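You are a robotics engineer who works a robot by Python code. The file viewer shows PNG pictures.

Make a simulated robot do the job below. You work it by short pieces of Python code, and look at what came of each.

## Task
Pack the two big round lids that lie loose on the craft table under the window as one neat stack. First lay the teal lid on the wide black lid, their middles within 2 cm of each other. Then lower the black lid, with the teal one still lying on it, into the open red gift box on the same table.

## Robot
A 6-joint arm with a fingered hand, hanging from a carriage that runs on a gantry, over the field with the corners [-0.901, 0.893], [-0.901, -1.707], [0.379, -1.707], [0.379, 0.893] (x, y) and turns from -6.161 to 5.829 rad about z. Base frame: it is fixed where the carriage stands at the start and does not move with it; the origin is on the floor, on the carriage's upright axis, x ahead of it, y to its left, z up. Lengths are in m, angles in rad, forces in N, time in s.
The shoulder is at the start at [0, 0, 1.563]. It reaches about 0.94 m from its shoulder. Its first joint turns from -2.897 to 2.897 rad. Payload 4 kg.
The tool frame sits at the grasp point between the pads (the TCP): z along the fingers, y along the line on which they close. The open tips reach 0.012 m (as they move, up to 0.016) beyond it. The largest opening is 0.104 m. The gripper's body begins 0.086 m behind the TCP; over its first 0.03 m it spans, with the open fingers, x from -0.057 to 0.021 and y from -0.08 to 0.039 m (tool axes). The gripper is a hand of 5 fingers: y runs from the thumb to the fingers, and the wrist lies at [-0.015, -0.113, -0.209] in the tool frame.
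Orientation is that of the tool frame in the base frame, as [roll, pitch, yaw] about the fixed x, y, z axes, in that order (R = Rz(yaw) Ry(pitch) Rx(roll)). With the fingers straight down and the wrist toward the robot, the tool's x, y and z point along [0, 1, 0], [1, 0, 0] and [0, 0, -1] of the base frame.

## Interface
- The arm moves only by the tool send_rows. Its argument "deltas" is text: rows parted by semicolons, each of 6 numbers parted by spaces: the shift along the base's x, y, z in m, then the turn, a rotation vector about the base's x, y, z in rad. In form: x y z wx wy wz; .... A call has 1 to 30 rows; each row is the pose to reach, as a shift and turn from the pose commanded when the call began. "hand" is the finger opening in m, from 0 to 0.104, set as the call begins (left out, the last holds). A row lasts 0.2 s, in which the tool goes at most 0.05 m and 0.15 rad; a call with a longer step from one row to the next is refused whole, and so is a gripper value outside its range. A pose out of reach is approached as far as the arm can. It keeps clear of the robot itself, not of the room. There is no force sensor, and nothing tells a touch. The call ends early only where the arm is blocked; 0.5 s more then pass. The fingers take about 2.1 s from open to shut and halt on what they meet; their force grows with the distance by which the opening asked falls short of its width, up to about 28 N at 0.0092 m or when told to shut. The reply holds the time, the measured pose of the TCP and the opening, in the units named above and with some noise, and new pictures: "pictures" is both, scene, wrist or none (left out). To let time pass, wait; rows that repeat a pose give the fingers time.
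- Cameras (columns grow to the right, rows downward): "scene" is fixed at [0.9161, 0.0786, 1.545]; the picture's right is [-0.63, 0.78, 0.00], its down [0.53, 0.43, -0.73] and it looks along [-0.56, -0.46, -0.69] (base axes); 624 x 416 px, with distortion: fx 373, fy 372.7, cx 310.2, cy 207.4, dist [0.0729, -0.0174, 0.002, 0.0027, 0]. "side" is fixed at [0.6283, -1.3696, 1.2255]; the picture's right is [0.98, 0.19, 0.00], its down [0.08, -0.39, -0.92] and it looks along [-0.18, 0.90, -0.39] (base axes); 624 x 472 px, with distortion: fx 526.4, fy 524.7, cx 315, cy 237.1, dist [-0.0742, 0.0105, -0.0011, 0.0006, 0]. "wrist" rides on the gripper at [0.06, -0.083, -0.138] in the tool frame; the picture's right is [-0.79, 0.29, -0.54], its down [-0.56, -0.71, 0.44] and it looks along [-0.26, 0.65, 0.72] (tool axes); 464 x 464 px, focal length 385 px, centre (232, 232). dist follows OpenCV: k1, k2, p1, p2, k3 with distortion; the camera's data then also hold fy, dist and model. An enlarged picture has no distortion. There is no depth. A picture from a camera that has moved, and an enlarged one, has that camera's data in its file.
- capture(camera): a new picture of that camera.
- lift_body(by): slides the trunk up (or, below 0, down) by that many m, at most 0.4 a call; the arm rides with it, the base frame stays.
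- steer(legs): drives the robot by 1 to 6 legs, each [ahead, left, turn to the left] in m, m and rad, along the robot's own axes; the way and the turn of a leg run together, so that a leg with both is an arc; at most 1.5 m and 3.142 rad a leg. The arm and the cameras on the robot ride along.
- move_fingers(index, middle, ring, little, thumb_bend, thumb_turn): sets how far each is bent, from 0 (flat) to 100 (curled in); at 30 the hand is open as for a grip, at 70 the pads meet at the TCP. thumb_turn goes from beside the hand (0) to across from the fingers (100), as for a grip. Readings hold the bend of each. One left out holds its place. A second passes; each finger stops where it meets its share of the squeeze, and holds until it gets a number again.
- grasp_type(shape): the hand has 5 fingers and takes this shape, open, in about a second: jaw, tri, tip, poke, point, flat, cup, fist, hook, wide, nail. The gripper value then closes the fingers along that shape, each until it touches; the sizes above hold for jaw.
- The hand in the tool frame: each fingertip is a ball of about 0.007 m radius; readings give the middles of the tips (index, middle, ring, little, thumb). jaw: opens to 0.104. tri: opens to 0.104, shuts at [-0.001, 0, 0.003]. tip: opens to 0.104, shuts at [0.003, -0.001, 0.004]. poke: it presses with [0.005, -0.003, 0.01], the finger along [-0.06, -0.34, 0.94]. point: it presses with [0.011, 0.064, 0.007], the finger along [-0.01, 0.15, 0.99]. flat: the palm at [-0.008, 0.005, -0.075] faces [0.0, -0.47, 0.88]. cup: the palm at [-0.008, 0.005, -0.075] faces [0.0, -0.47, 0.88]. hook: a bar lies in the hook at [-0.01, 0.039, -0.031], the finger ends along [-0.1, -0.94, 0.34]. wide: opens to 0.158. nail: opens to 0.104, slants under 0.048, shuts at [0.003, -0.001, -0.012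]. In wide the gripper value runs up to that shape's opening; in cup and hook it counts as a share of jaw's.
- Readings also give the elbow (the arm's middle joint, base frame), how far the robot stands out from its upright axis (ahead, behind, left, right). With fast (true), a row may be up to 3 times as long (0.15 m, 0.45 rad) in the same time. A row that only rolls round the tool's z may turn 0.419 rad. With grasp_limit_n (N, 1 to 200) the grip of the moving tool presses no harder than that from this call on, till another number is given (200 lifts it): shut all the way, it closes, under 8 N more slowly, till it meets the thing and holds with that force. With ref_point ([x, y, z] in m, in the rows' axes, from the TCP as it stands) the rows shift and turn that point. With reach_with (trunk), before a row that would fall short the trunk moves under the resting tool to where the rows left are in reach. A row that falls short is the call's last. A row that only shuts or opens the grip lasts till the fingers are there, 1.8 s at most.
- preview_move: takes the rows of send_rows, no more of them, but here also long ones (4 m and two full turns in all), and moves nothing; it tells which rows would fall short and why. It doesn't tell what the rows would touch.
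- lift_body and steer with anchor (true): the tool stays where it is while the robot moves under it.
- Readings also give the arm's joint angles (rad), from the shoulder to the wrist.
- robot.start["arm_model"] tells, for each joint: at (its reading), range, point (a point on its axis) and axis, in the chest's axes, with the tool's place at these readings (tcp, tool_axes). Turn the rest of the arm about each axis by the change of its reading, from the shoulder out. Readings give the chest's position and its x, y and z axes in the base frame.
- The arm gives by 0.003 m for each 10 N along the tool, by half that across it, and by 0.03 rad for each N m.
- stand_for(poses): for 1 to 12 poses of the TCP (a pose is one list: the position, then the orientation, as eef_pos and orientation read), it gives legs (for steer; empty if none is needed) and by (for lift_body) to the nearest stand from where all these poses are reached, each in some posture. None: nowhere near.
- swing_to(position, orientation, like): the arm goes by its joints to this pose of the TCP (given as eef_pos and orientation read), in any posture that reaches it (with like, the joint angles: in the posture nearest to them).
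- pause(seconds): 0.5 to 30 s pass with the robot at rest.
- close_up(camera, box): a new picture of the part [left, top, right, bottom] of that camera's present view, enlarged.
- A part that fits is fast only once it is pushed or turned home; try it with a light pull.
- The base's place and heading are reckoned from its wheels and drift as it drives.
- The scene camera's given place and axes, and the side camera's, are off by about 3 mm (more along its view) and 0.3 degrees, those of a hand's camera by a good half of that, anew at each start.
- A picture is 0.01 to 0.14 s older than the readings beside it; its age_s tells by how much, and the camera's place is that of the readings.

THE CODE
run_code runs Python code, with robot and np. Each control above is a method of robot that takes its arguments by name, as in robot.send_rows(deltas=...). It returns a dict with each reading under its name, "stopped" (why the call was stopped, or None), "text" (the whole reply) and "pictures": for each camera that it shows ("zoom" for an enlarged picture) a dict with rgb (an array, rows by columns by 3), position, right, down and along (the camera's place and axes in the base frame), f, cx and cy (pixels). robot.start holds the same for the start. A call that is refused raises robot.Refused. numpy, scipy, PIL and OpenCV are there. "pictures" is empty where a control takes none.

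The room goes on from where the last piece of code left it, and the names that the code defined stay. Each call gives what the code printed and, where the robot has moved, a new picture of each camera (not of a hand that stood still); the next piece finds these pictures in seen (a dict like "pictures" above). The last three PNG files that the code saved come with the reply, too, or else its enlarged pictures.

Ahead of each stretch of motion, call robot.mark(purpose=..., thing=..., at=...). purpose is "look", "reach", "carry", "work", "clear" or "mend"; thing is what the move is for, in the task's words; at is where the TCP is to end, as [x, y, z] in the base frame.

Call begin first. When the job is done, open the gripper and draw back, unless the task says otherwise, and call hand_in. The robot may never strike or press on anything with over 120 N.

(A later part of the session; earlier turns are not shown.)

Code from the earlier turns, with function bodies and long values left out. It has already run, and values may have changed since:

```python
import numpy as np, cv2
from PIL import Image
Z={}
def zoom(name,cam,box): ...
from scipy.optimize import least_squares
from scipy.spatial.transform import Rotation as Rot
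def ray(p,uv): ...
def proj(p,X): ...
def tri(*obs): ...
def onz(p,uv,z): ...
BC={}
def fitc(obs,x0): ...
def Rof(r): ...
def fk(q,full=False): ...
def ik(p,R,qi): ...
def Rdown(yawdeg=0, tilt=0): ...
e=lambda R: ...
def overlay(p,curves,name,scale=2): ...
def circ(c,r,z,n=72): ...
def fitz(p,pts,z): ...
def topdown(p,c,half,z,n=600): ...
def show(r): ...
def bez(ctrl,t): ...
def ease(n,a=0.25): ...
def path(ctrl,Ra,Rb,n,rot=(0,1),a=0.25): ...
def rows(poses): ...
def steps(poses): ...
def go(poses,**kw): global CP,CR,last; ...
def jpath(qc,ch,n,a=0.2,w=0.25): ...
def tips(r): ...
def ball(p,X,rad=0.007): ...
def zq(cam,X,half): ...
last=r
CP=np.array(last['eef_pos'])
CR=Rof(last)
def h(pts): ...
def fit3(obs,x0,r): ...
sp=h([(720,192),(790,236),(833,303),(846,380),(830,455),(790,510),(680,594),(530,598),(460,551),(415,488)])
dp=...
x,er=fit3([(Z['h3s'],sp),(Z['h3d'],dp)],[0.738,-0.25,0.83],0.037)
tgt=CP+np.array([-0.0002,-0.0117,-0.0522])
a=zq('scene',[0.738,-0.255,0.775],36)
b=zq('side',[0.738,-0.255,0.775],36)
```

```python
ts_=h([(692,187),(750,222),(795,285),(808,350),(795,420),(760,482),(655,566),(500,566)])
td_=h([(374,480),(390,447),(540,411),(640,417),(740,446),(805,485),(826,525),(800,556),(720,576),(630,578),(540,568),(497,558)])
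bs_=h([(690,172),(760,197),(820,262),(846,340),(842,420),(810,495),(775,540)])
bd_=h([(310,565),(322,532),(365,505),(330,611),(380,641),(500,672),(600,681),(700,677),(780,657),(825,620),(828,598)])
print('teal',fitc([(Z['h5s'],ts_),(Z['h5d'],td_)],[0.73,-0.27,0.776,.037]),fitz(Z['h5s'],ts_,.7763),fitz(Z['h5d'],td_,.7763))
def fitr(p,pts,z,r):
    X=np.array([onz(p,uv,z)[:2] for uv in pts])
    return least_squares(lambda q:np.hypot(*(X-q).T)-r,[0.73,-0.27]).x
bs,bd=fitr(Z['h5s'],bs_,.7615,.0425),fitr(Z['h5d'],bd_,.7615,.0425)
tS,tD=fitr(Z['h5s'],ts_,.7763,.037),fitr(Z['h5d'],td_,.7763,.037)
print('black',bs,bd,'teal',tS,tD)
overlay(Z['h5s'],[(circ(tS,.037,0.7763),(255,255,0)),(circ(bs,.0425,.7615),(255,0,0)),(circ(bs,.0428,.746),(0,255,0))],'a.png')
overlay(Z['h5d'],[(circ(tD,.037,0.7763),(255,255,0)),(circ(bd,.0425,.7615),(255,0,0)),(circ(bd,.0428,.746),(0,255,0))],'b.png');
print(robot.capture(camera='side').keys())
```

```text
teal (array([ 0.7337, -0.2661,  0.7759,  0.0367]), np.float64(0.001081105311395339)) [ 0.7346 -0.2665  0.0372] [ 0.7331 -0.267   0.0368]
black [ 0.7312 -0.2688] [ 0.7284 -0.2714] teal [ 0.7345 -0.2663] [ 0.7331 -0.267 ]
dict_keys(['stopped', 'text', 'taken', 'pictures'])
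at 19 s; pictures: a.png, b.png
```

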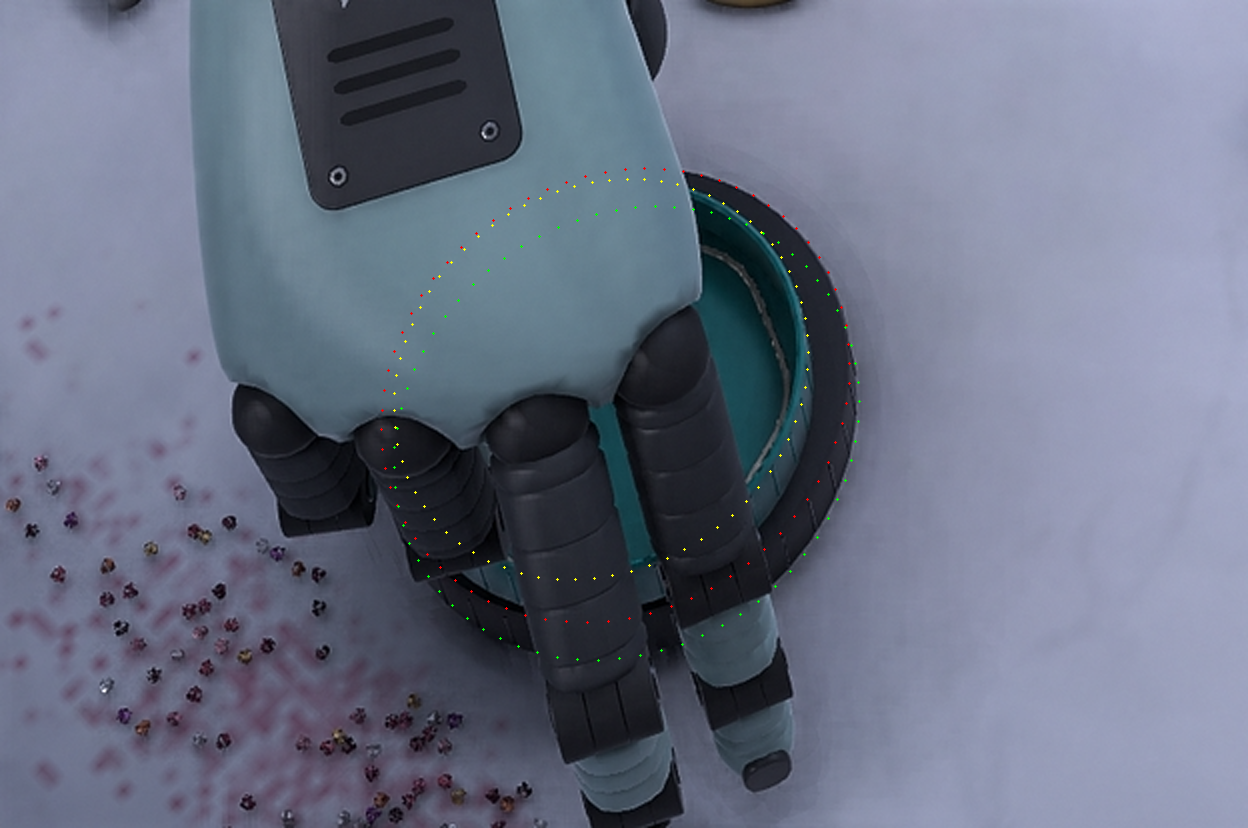

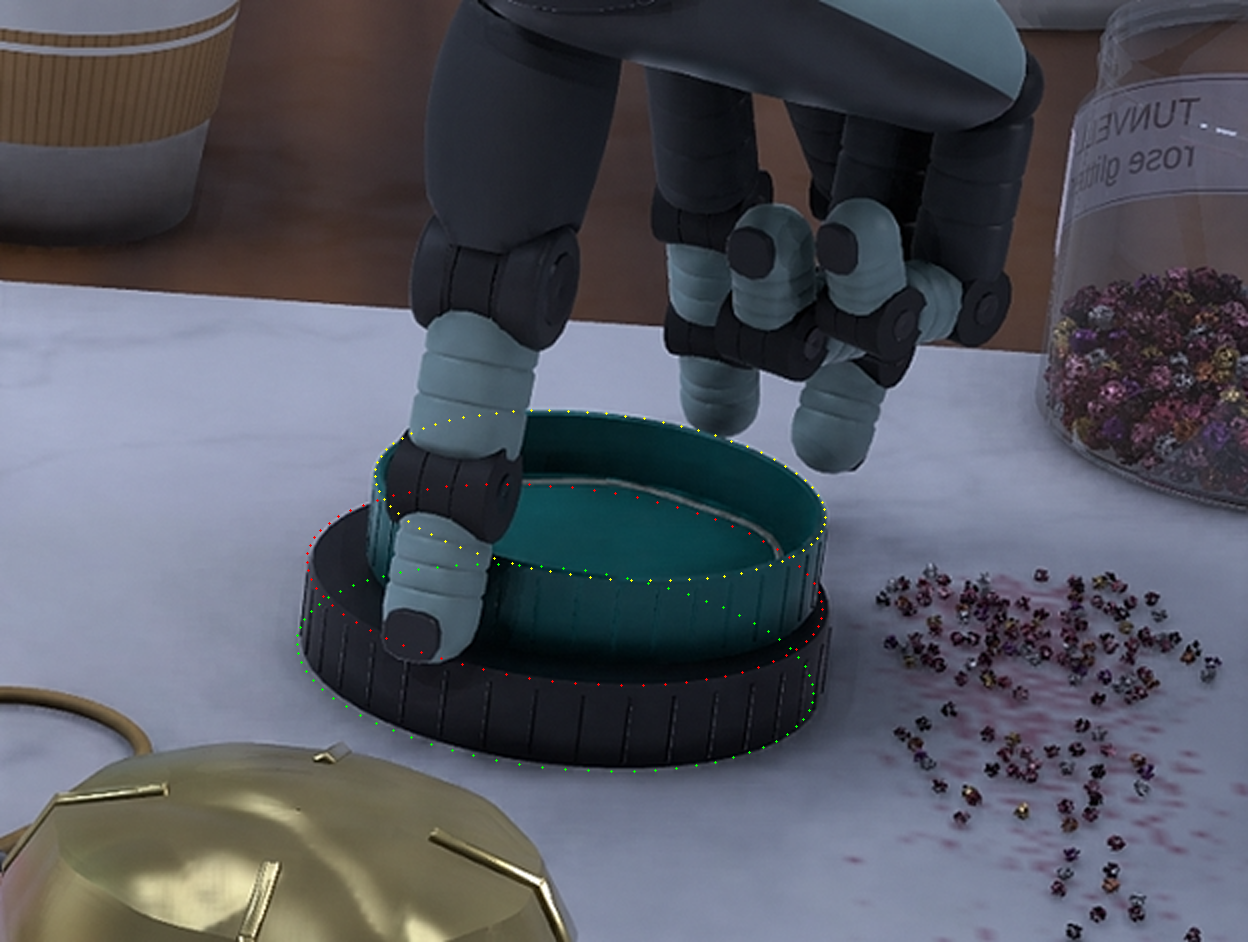

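```python
g=np.array([0.7279,-0.2708,0.7650])
robot.mark(purpose='reach',thing='black lid',at=[float(v) for v in g])
c=CP.copy()
pp=[c+[0,0,0.004],c+[-0.001,-0.0015,0.007],[0.7325,-0.2645,0.783],[0.7288,-0.2695,0.781],[0.7279,-0.2708,0.775],[0.7279,-0.2708,0.768],g]
r=go([(np.array(p,float),CR) for p in pp],pictures='both')
a=zq('scene',[0.73,-0.27,0.775],36);b=zq('side',[0.73,-0.27,0.775],36)
overlay(a,[(circ(tS,.037,0.7763),(255,255,0)),(circ(bs,.0425,.7615),(255,0,0))]+[(ball(a,t),(0,255,0)) for t in tips(last)[[0,1,4]]],'a.png')
overlay(b,[(circ(tD,.037,0.7763),(255,255,0)),(circ(bd,.0425,.7615),(255,0,0))]+[(ball(b,t),(0,255,0)) for t in tips(last)[[0,1,4]]],'b.png');
```

```text
stopped None
time 21.0
eef_pos [0.7288, -0.2695, 0.7638]
orientation [3.124, -0.001, 2.58]
grip_width 0.102
bend [31.0, 30.0, 95.0, 96.0, 30.0, 98.0]
fingertips [[0.0108, 0.0578, 0.0033], [-0.0101, 0.0595, 0.0042], [-0.0259, -0.0081, -0.0556], [-0.0415, -0.0102, -0.0622], [-0.0005, -0.0597, 0.0023]]
joint angles [0.766, 0.094, 0.0, 1.021, -0.581, -0.559, -0.398]
robot x, y, heading [0.3531, -0.4743, 0.925]
chest position [0.3525, -0.4724, 1.5124]
err [ 0.0009  0.0013 -0.0012] [ 0.0008 -0.0005 -0.002 ]
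at 21 s; pictures: scene, wrist, side, a.png, b.png
```

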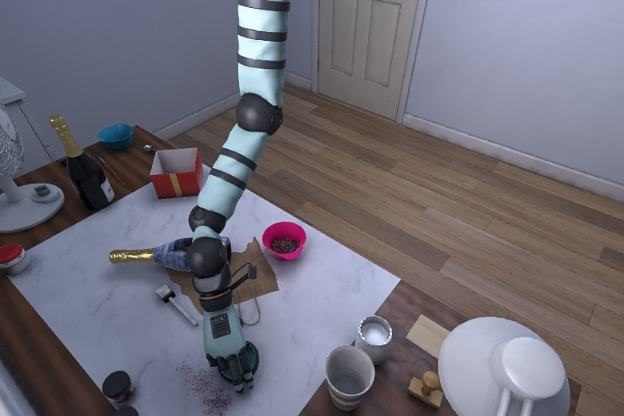

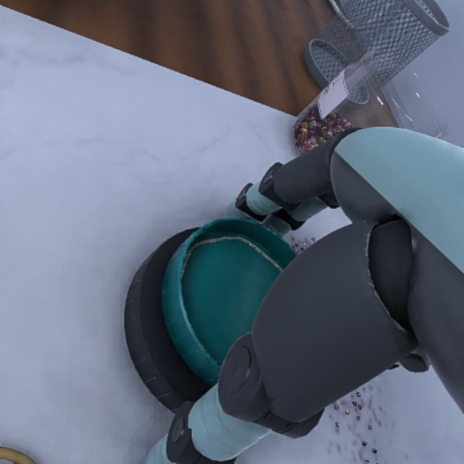

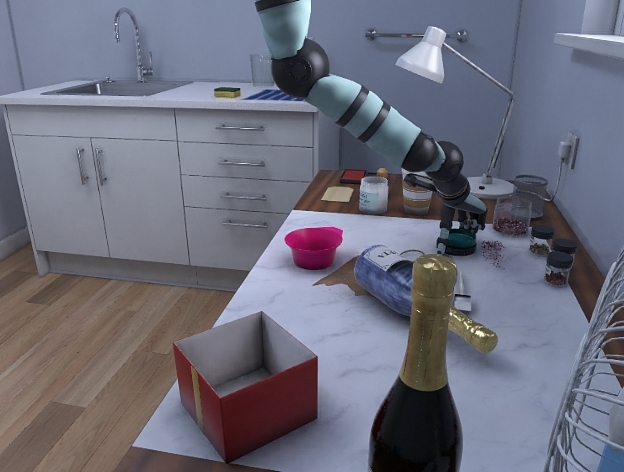

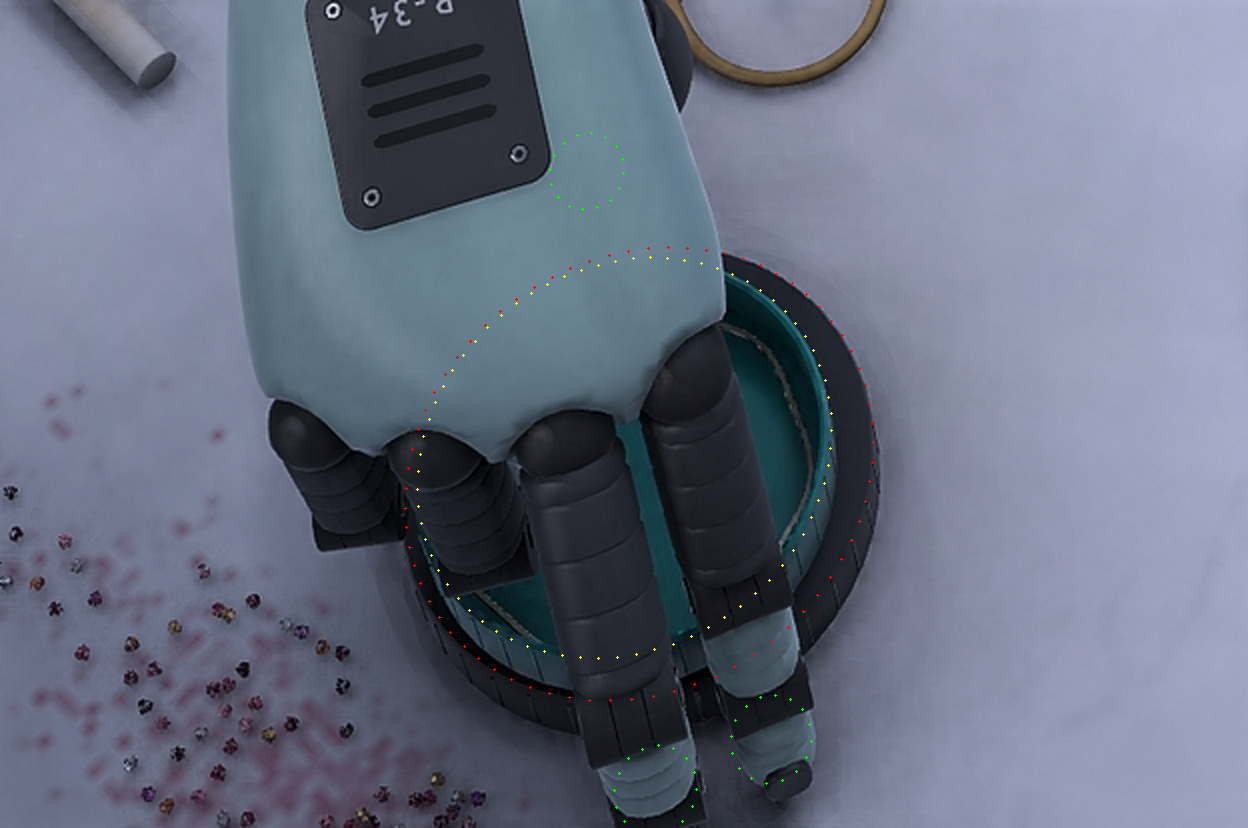

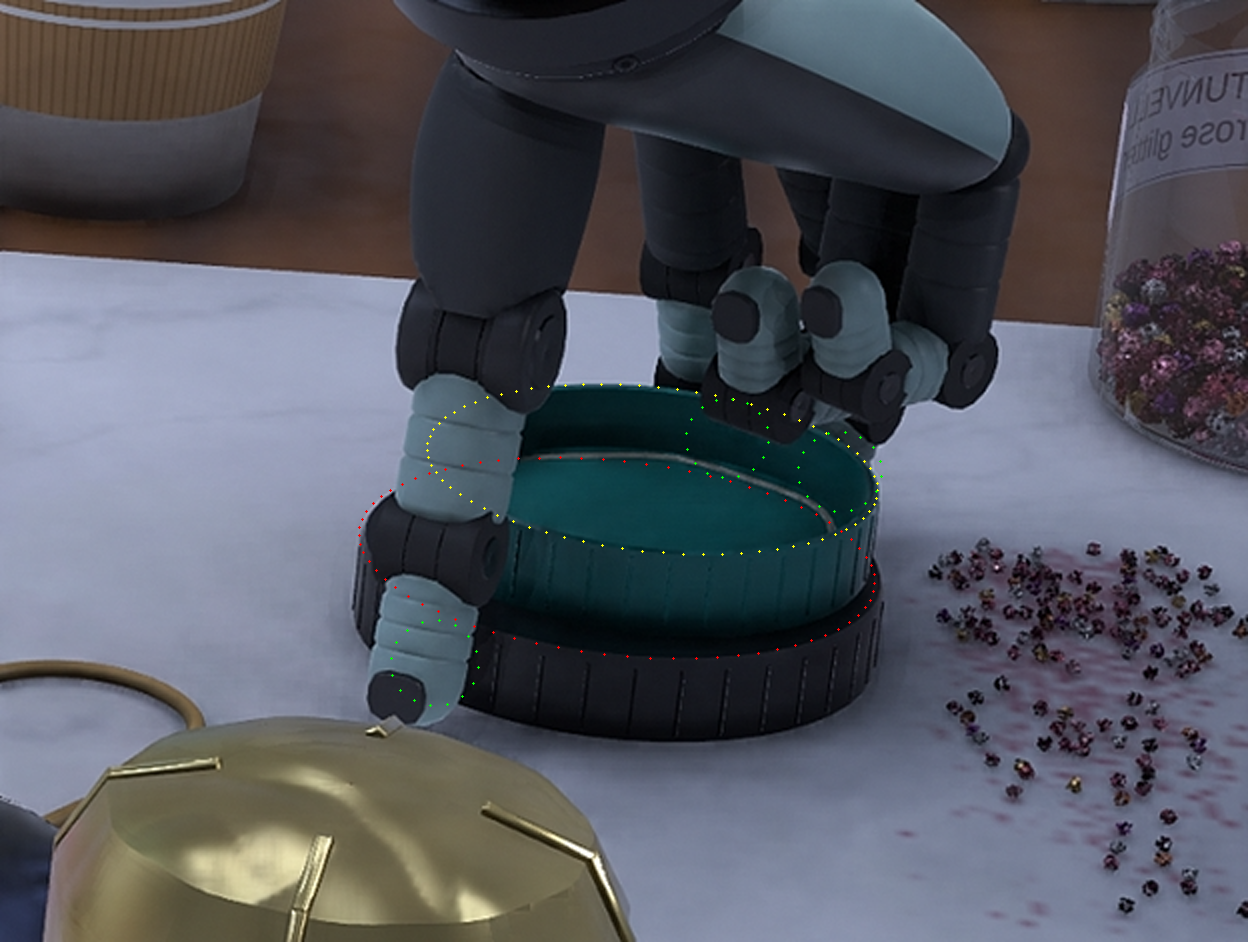

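```python
r=go([(CP,CR)],hand=0.0,grasp_limit_n=10,pictures='both')
a=zq('scene',[0.73,-0.27,0.775],36);b=zq('side',[0.73,-0.27,0.775],36)
overlay(a,[(circ(tS,.037,0.7763),(255,255,0)),(circ(bs,.0425,.7615),(255,0,0))]+[(ball(a,t),(0,255,0)) for t in tips(last)[[0,1,4]]],'a.png')
overlay(b,[(circ(tD,.037,0.7763),(255,255,0)),(circ(bd,.0425,.7615),(255,0,0))]+[(ball(b,t),(0,255,0)) for t in tips(last)[[0,1,4]]],'b.png')
p=robot.close_up(camera='wrist',box=[100,160,380,440])['pictures']['zoom'];Image.fromarray(p['rgb']).resize((928,928)).save('w.png')
```

```text
stopped None
time 22.3
eef_pos [0.7286, -0.2695, 0.7636]
orientation [3.124, -0.001, 2.58]
grip_width 0.0852
bend [39.0, 43.0, 95.0, 96.0, 33.0, 98.0]
fingertips [[0.0099, 0.0473, 0.0043], [-0.0096, 0.0434, 0.0039], [-0.0259, -0.0081, -0.0556], [-0.0415, -0.0102, -0.0622], [0.0004, -0.0565, 0.0034]]
joint angles [0.766, 0.094, 0.0, 1.021, -0.581, -0.559, -0.4]
robot x, y, heading [0.3531, -0.4743, 0.925]
chest position [0.3525, -0.4724, 1.5124]
err [ 0.0007  0.0013 -0.0014] [ 0.0008 -0.0005 -0.002 ]
at 22 s; pictures: scene, wrist, side, a.png, b.png, w.png
```

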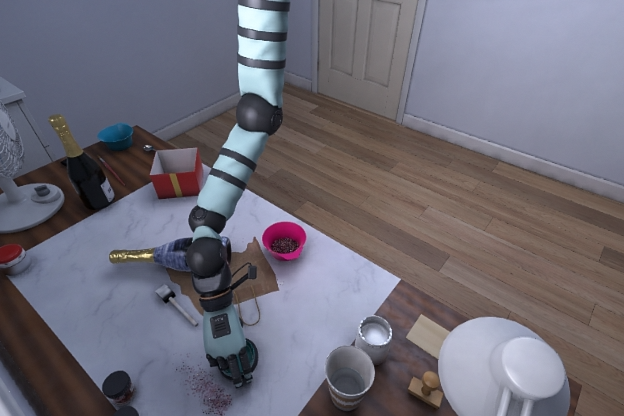

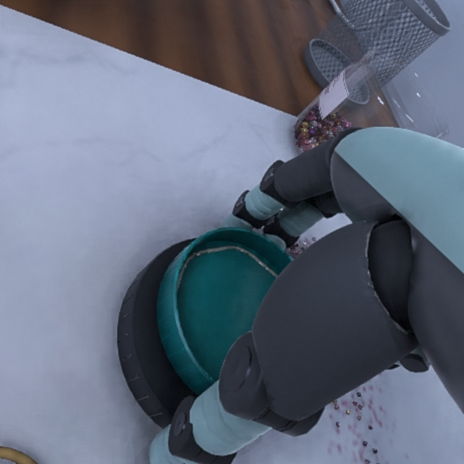

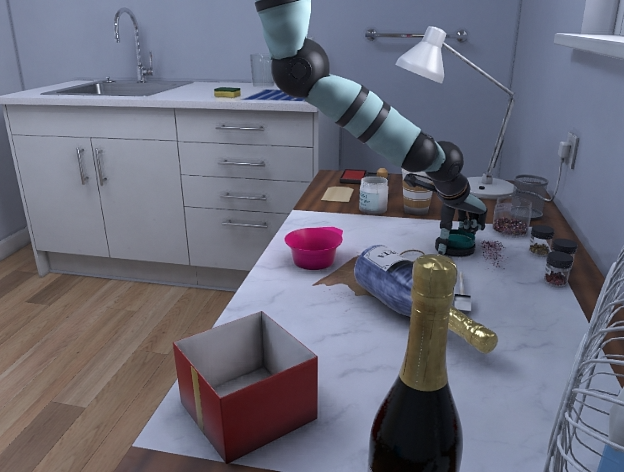

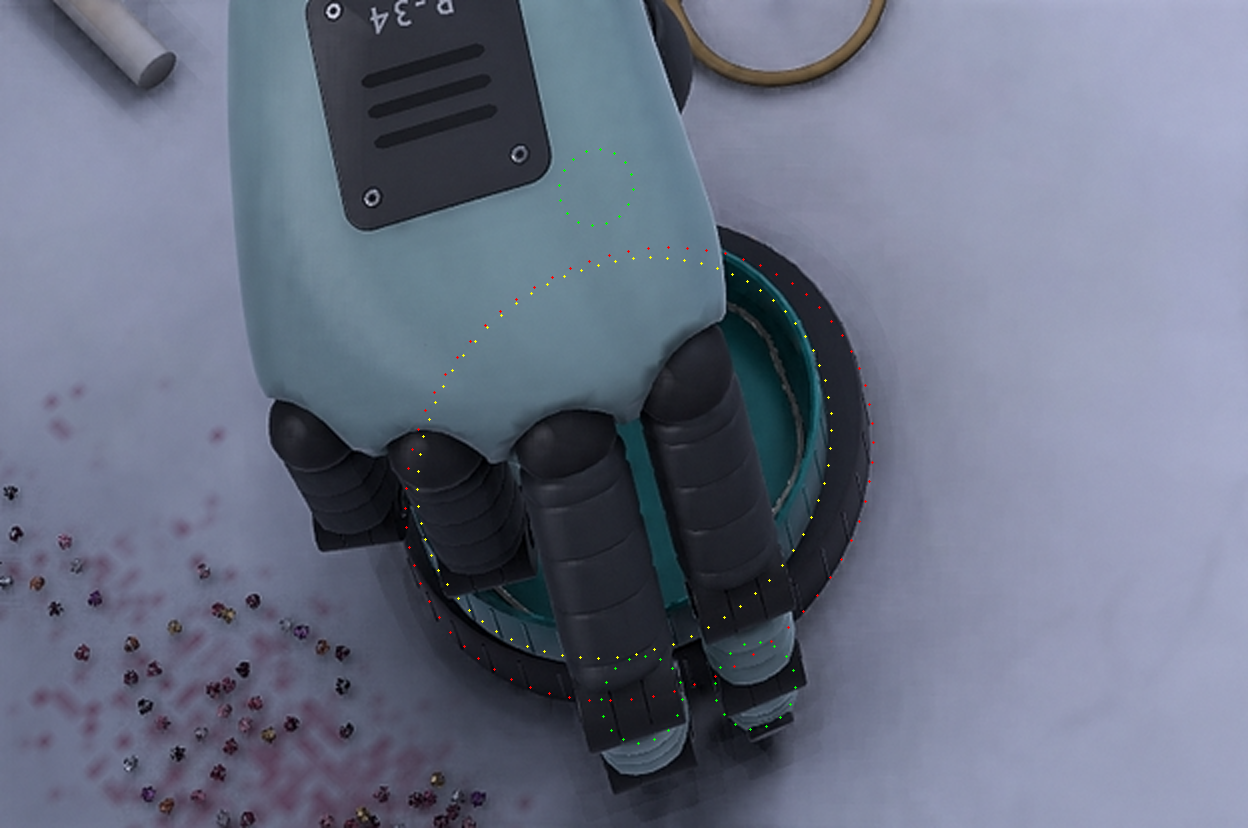

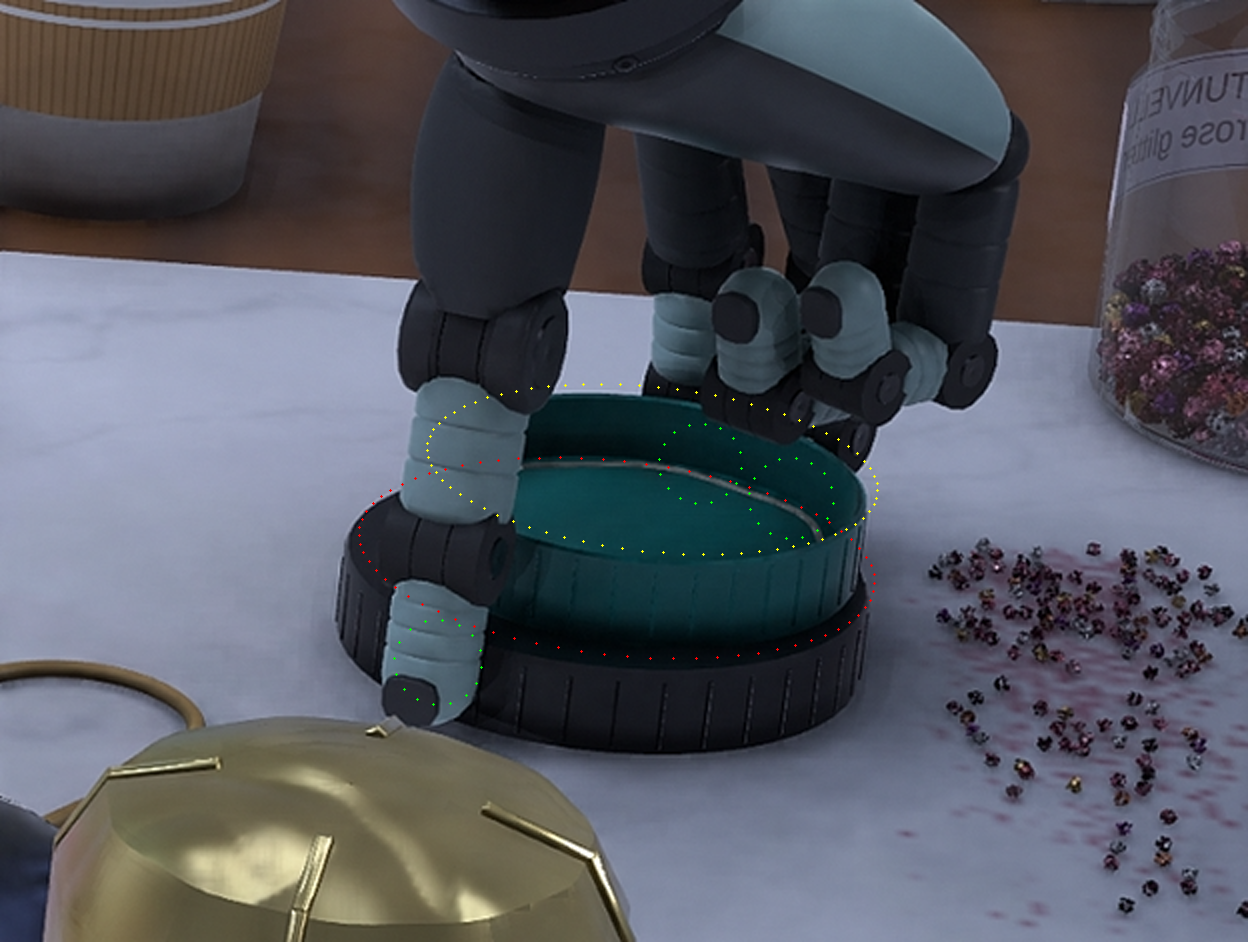

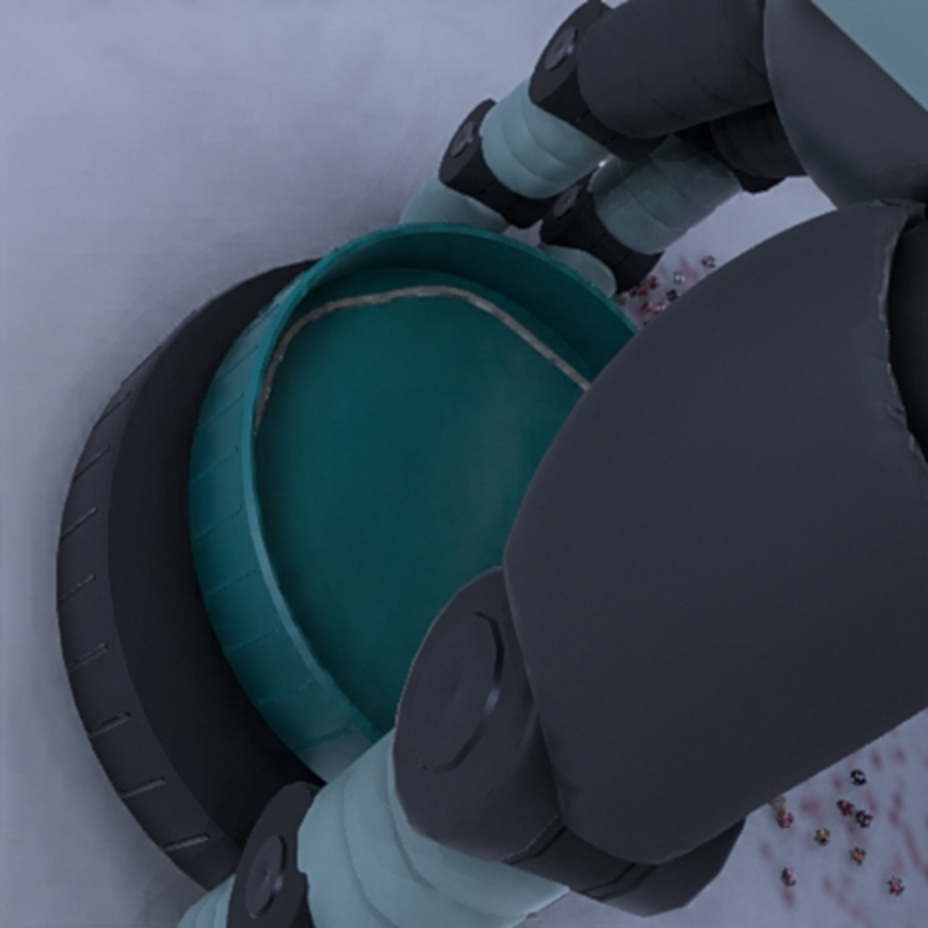

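```python
robot.mark(purpose='carry',thing='black lid with the teal lid on it',at=[0.4387,-0.858,0.767])
c=CP.copy()
r=go([(c+[0,0,z],CR) for z in (0.002,0.005,0.011,0.019,0.025)],pictures='both')
a=zq('scene',[0.728,-0.273,0.79],36);b=zq('side',[0.728,-0.273,0.795],36)
Z['h6s'],Z['h6d']=a,b
overlay(a,[(ball(a,t),(0,255,0)) for t in tips(last)[[0,1,4]]],'a.png')
overlay(b,[(ball(b,t),(0,255,0)) for t in tips(last)[[0,1,4]]],'b.png')
p=robot.close_up(camera='wrist',box=[100,160,380,440])['pictures']['zoom'];Image.fromarray(p['rgb']).resize((928,928)).save('w.png')
```

```text
stopped None
time 23.8
eef_pos [0.7273, -0.27, 0.7877]
orientation [3.124, -0.001, 2.58]
grip_width 0.0789
bend [44.0, 44.0, 100.0, 100.0, 36.0, 99.0]
fingertips [[0.0085, 0.0404, 0.0038], [-0.0096, 0.0413, 0.0041], [-0.0265, -0.0062, -0.0656], [-0.0426, -0.008, -0.0685], [-0.0014, -0.0521, 0.0027]]
joint angles [0.775, 0.058, 0.0, 1.155, -0.627, -0.641, -0.335]
robot x, y, heading [0.3531, -0.4743, 0.925]
chest position [0.3525, -0.4724, 1.5124]
err [-0.0006  0.0008 -0.0023] [ 0.0008 -0.0005 -0.002 ]
at 24 s; pictures: scene, wrist, side, a.png, b.png, w.png
```

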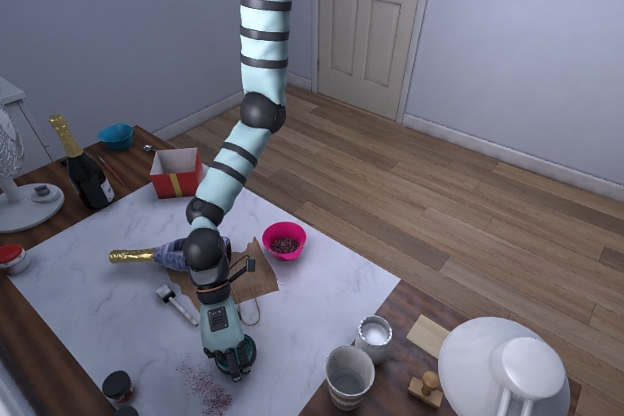

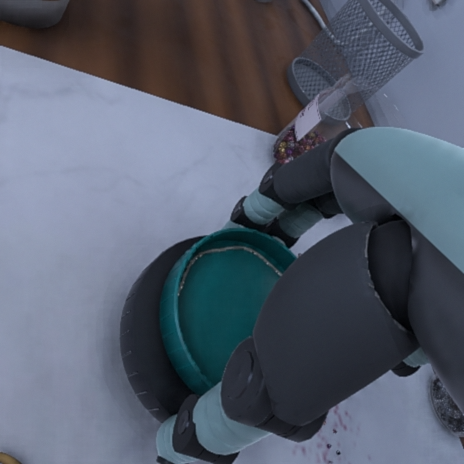

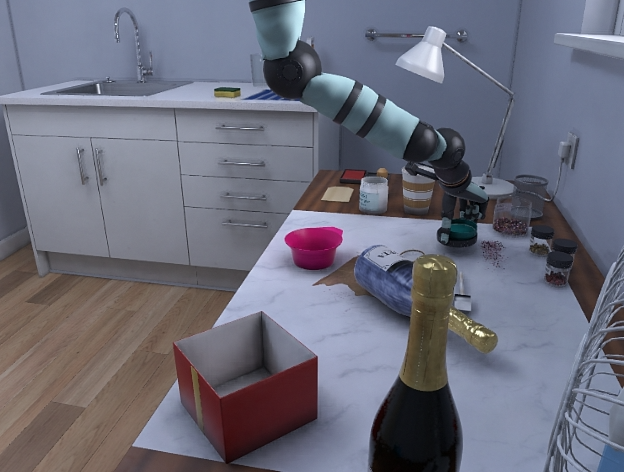

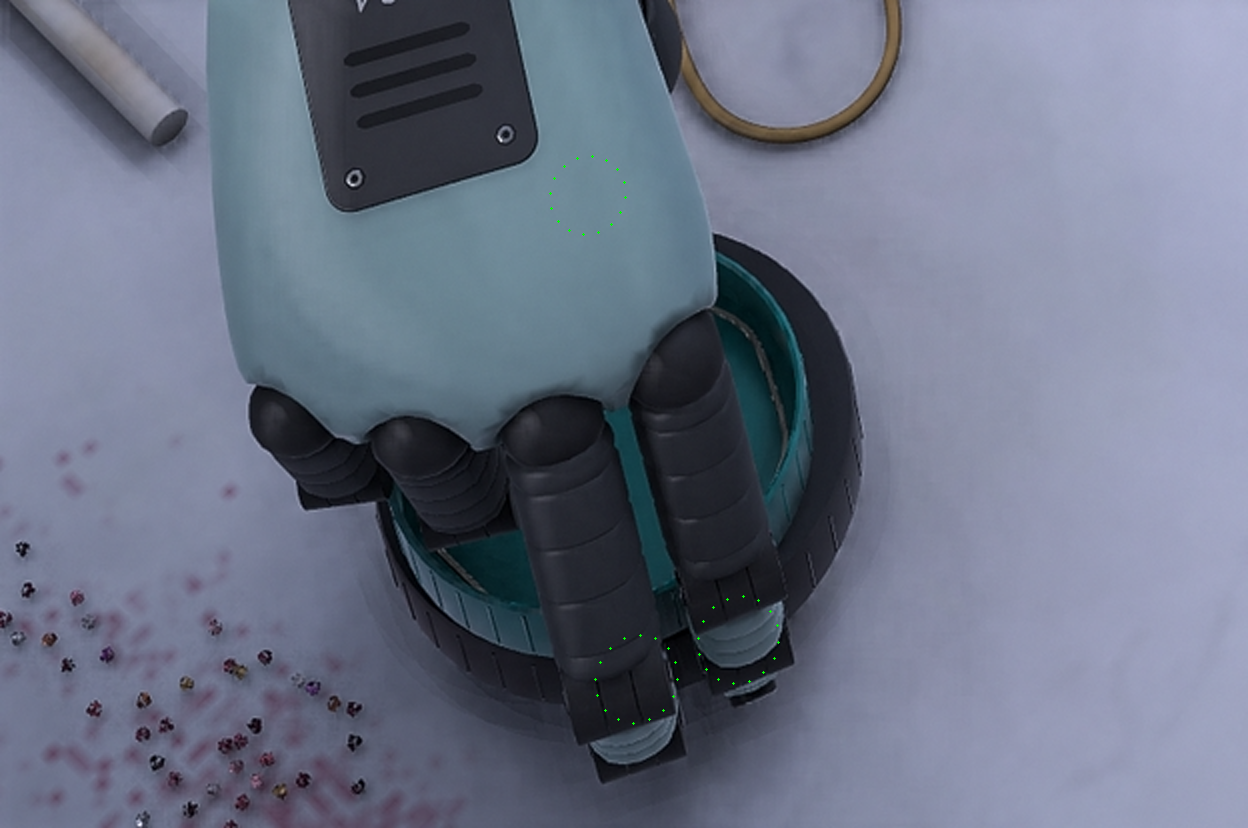

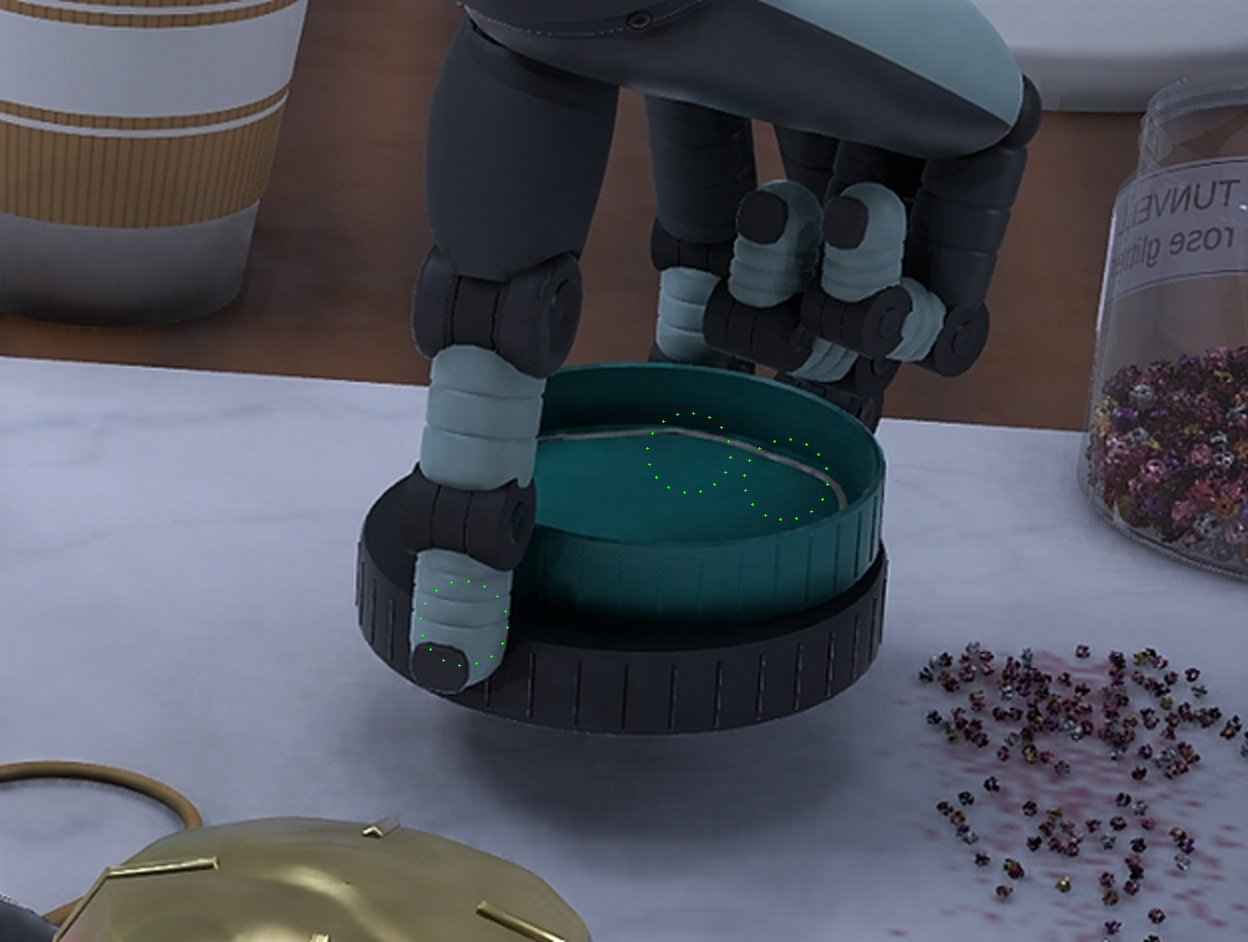

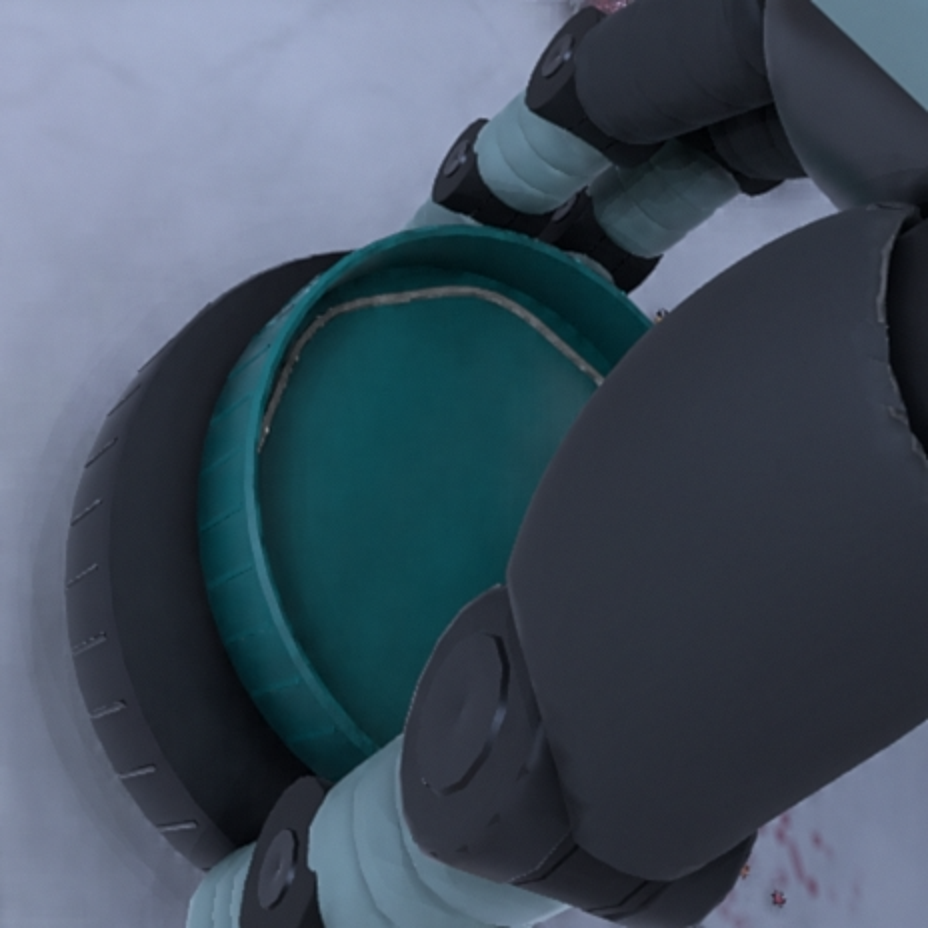

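```python
ts_=h([(718,250),(770,290),(798,345),(806,400),(796,465),(772,520),(665,596),(520,611),(465,595),(415,553),(392,505)])
td_=h([(550,369),(620,363),(700,366),(780,381),(850,413),(884,460),(865,497),(800,527),(720,542),(640,544),(580,538),(540,530)])
xt,er=fit3([(Z['h6s'],ts_),(Z['h6d'],td_)],[0.728,-0.273,0.80],0.037);print('teal',xt,er,np.degrees(np.hypot(xt[3],xt[4])))
bd_=h([(400,478),(372,505),(362,535),(375,568),(405,597),(520,642),(600,652),(700,649),(790,628),(850,598),(884,560)])
bs_=h([(715,233),(780,265),(830,325),(850,400),(840,470),(810,530),(783,565),(385,512),(405,568),(450,618),(500,645)])
xb,er=fit3([(Z['h6s'],bs_),(Z['h6d'],bd_)],[0.726,-0.275,0.785],0.0425);print('black',xb,er)
def circ3(x,r,dz=0,n=72):
    nn=np.array([x[3],x[4],1.]);nn/=np.linalg.norm(nn);u=np.cross([0,1,0],nn);u/=np.linalg.norm(u);v=np.cross(nn,u)
    a=np.linspace(0,2*np.pi,n,endpoint=False);return x[:3]+dz*nn+r*(np.outer(np.cos(a),u)+np.outer(np.sin(a),v))
for k,n in(('h6s','a.png'),('h6d','b.png')):
    overlay(Z[k],[(circ3(xt,.037),(255,255,0)),(circ3(xb,.0425),(255,0,0)),(circ3(xb,.0428,-.015),(0,255,0))],n)
P6,R6=np.array(last['eef_pos']),Rof(last)
off=np.array([0.0021,0.0008,0])
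print('teal tool',R6.T@(xt[:3]-off-P6),'black tool',R6.T@(xb[:3]-off-P6),'normal tool',R6.T@np.array([xt[3],xt[4],1]),R6.T@np.array([xb[3],xb[4],1]))
```

```text
teal [ 0.7329 -0.2723  0.8003 -0.0677 -0.0547] 0.0011443110785628527 4.986958258848741
black [ 0.7288 -0.2752  0.7859 -0.0918 -0.0878] 0.0015425742065663592
teal tool [-0.0046 -0.0006 -0.0126] black tool [-0.0027 -0.0055  0.0017] normal tool [ 0.0292 -0.0647 -1.0013] [ 0.0319 -0.1056 -1.002 ]
at 24 s; pictures: a.png, b.png
```

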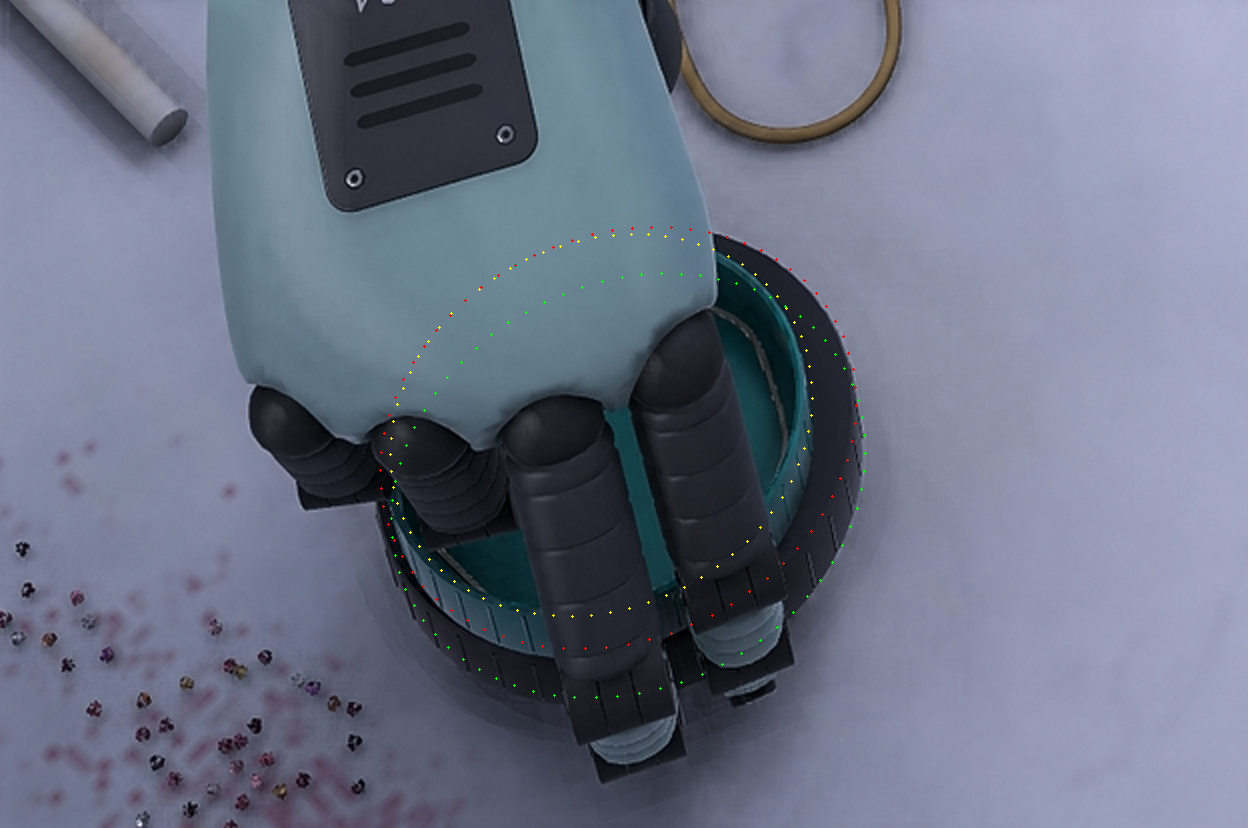

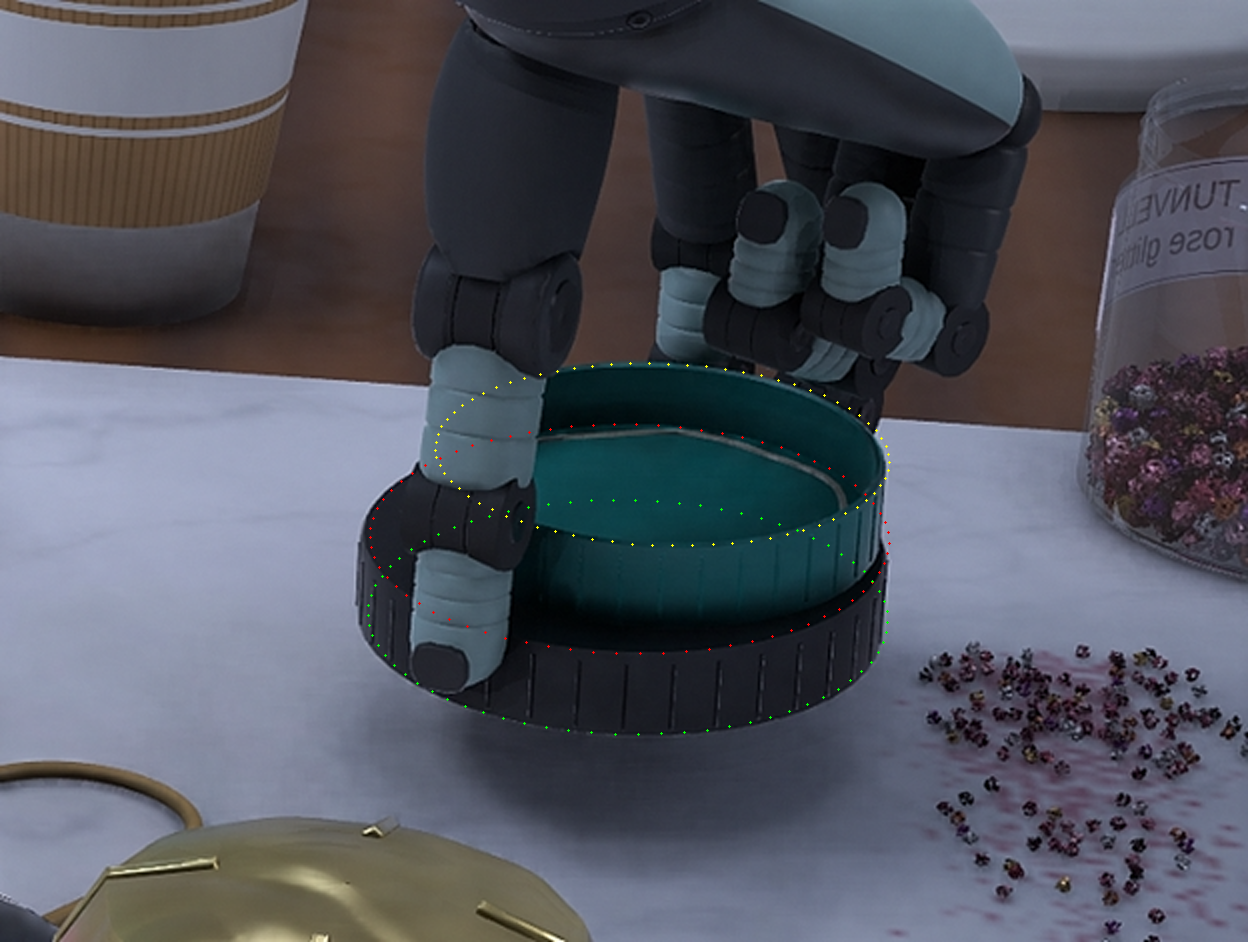

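```python
boxc=np.mean([BC[k] for k in 'ABCD'],0);print('box centre',boxc)
d1=BC['C']-BC['A'];d2=BC['D']-BC['B'];print('diag',np.degrees(np.arctan2(d1[1],d1[0])),np.degrees(np.arctan2(d2[1],d2[0])),np.linalg.norm(d1),np.linalg.norm(d2))
# inner floor from the far inside corner in the side view
o,dv=ray(Z['d_box'],(351,190));Cin=onz(Z['d_box'],(346,44),0.843);t=np.linalg.norm(Cin[:2]-o[:2])/np.linalg.norm(dv[:2]);print('inner floor',o+dv*t)
nt=np.array([0.03,-0.075,-1]);nt/=np.linalg.norm(nt)
def Rbox(yaw,frac=0.7):
    R=Rdown(yaw,1.0);n=R@nt;rv=np.cross(n,[0,0,1.])
    return Rot.from_rotvec(rv*frac).as_matrix()@R
RB=Rbox(-87.4);print('lid normal',RB@nt,'tool z',RB[:,2])
def handpts(op):
    # op 0 = holding, 1 = fully open
    f=lambda a,b:np.array(a)*(1-op)+np.array(b)*op
    return {'t_tip':(f([-.001,-.053,.005],[0,-.061,.0045]),.008),'t_ip':(f([0,-.051,-.0155],[0,-.054,-.0155]),.0095),'t_mcp':(np.array([.002,-.0435,-.049]),.012),'thenar':(np.array([.005,-.037,-.078]),.017),
    'i_mcp':(np.array([.010,.029,-.079]),.01),'i_pip':(f([.011,.050,-.041],[.0115,.056,-.043]),.009),'i_dip':(f([.01,.050,-.011],[.011,.062,-.012]),.008),'i_tip':(f([.009,.041,.005],[.011,.059,.005]),.008),
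    'm_mcp':(np.array([-.012,.033,-.08]),.01),'m_pip':(f([-.0105,.059,-.038],[-.0105,.0623,-.0395]),.009),'m_dip':(f([-.0105,.055,-.009],[-.0105,.065,-.0095]),.0085),
    'r_mcp':(np.array([-.034,.029,-.079]),.01),'r_pip':(np.array([-.033,.022,-.036]),.009),'l_mcp':(np.array([-.0523,.0195,-.08]),.009),'l_pip':(np.array([-.051,.016,-.045]),.009),
    'lid':(np.array([-.002,-.006,.01]),.043)}
U=np.array([[np.cos(np.radians(47.6)),np.sin(np.radians(47.6))],[-np.sin(np.radians(47.6)),np.cos(np.radians(47.6))]])
def clear(dxy,R,op):
    return {k:0.0625-np.abs(U@((R@p)[:2]+dxy)).max()-r_ for k,(p,r_) in handpts(op).items()}
for yaw in (-95,-91,-87.4,-83,-79):
  for op in (0,0.75):
    R=Rbox(yaw);best=max(((min(clear(np.array([x,y]),R,op).values()),x,y) for x in np.arange(-.012,.013,.001) for y in np.arange(-.012,.013,.001)))
    print(yaw,op,np.round(best,4))
```

```text
box centre [ 0.4387 -0.8581  0.8427]
diag 92.43137224041887 2.740604331585856 0.1825097196239491 0.18284489794369677
inner floor [ 0.4328 -0.7679  0.7484]
lid normal [0.0077 0.0282 0.9996] tool z [ 0.0188  0.0479 -0.9987]
-95 0 [0.0056 0.003  0.007 ]
-95 0.75 [0.002 0.005 0.003]
-91 0 [0.0077 0.001  0.009 ]
-91 0.75 [0.0044 0.001  0.007 ]
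-87.4 0 [0.0075 0.004  0.008 ]
-87.4 0.75 [0.0057 0.004  0.006 ]
-83 0 [0.0069 0.002  0.011 ]
-83 0.75 [0.0057 0.004  0.01  ]
-79 0 [0.0064 0.004  0.01  ]
-79 0.75 [0.0036 0.003  0.008 ]
at 24 s; pictures: none, as the robot has not moved
```

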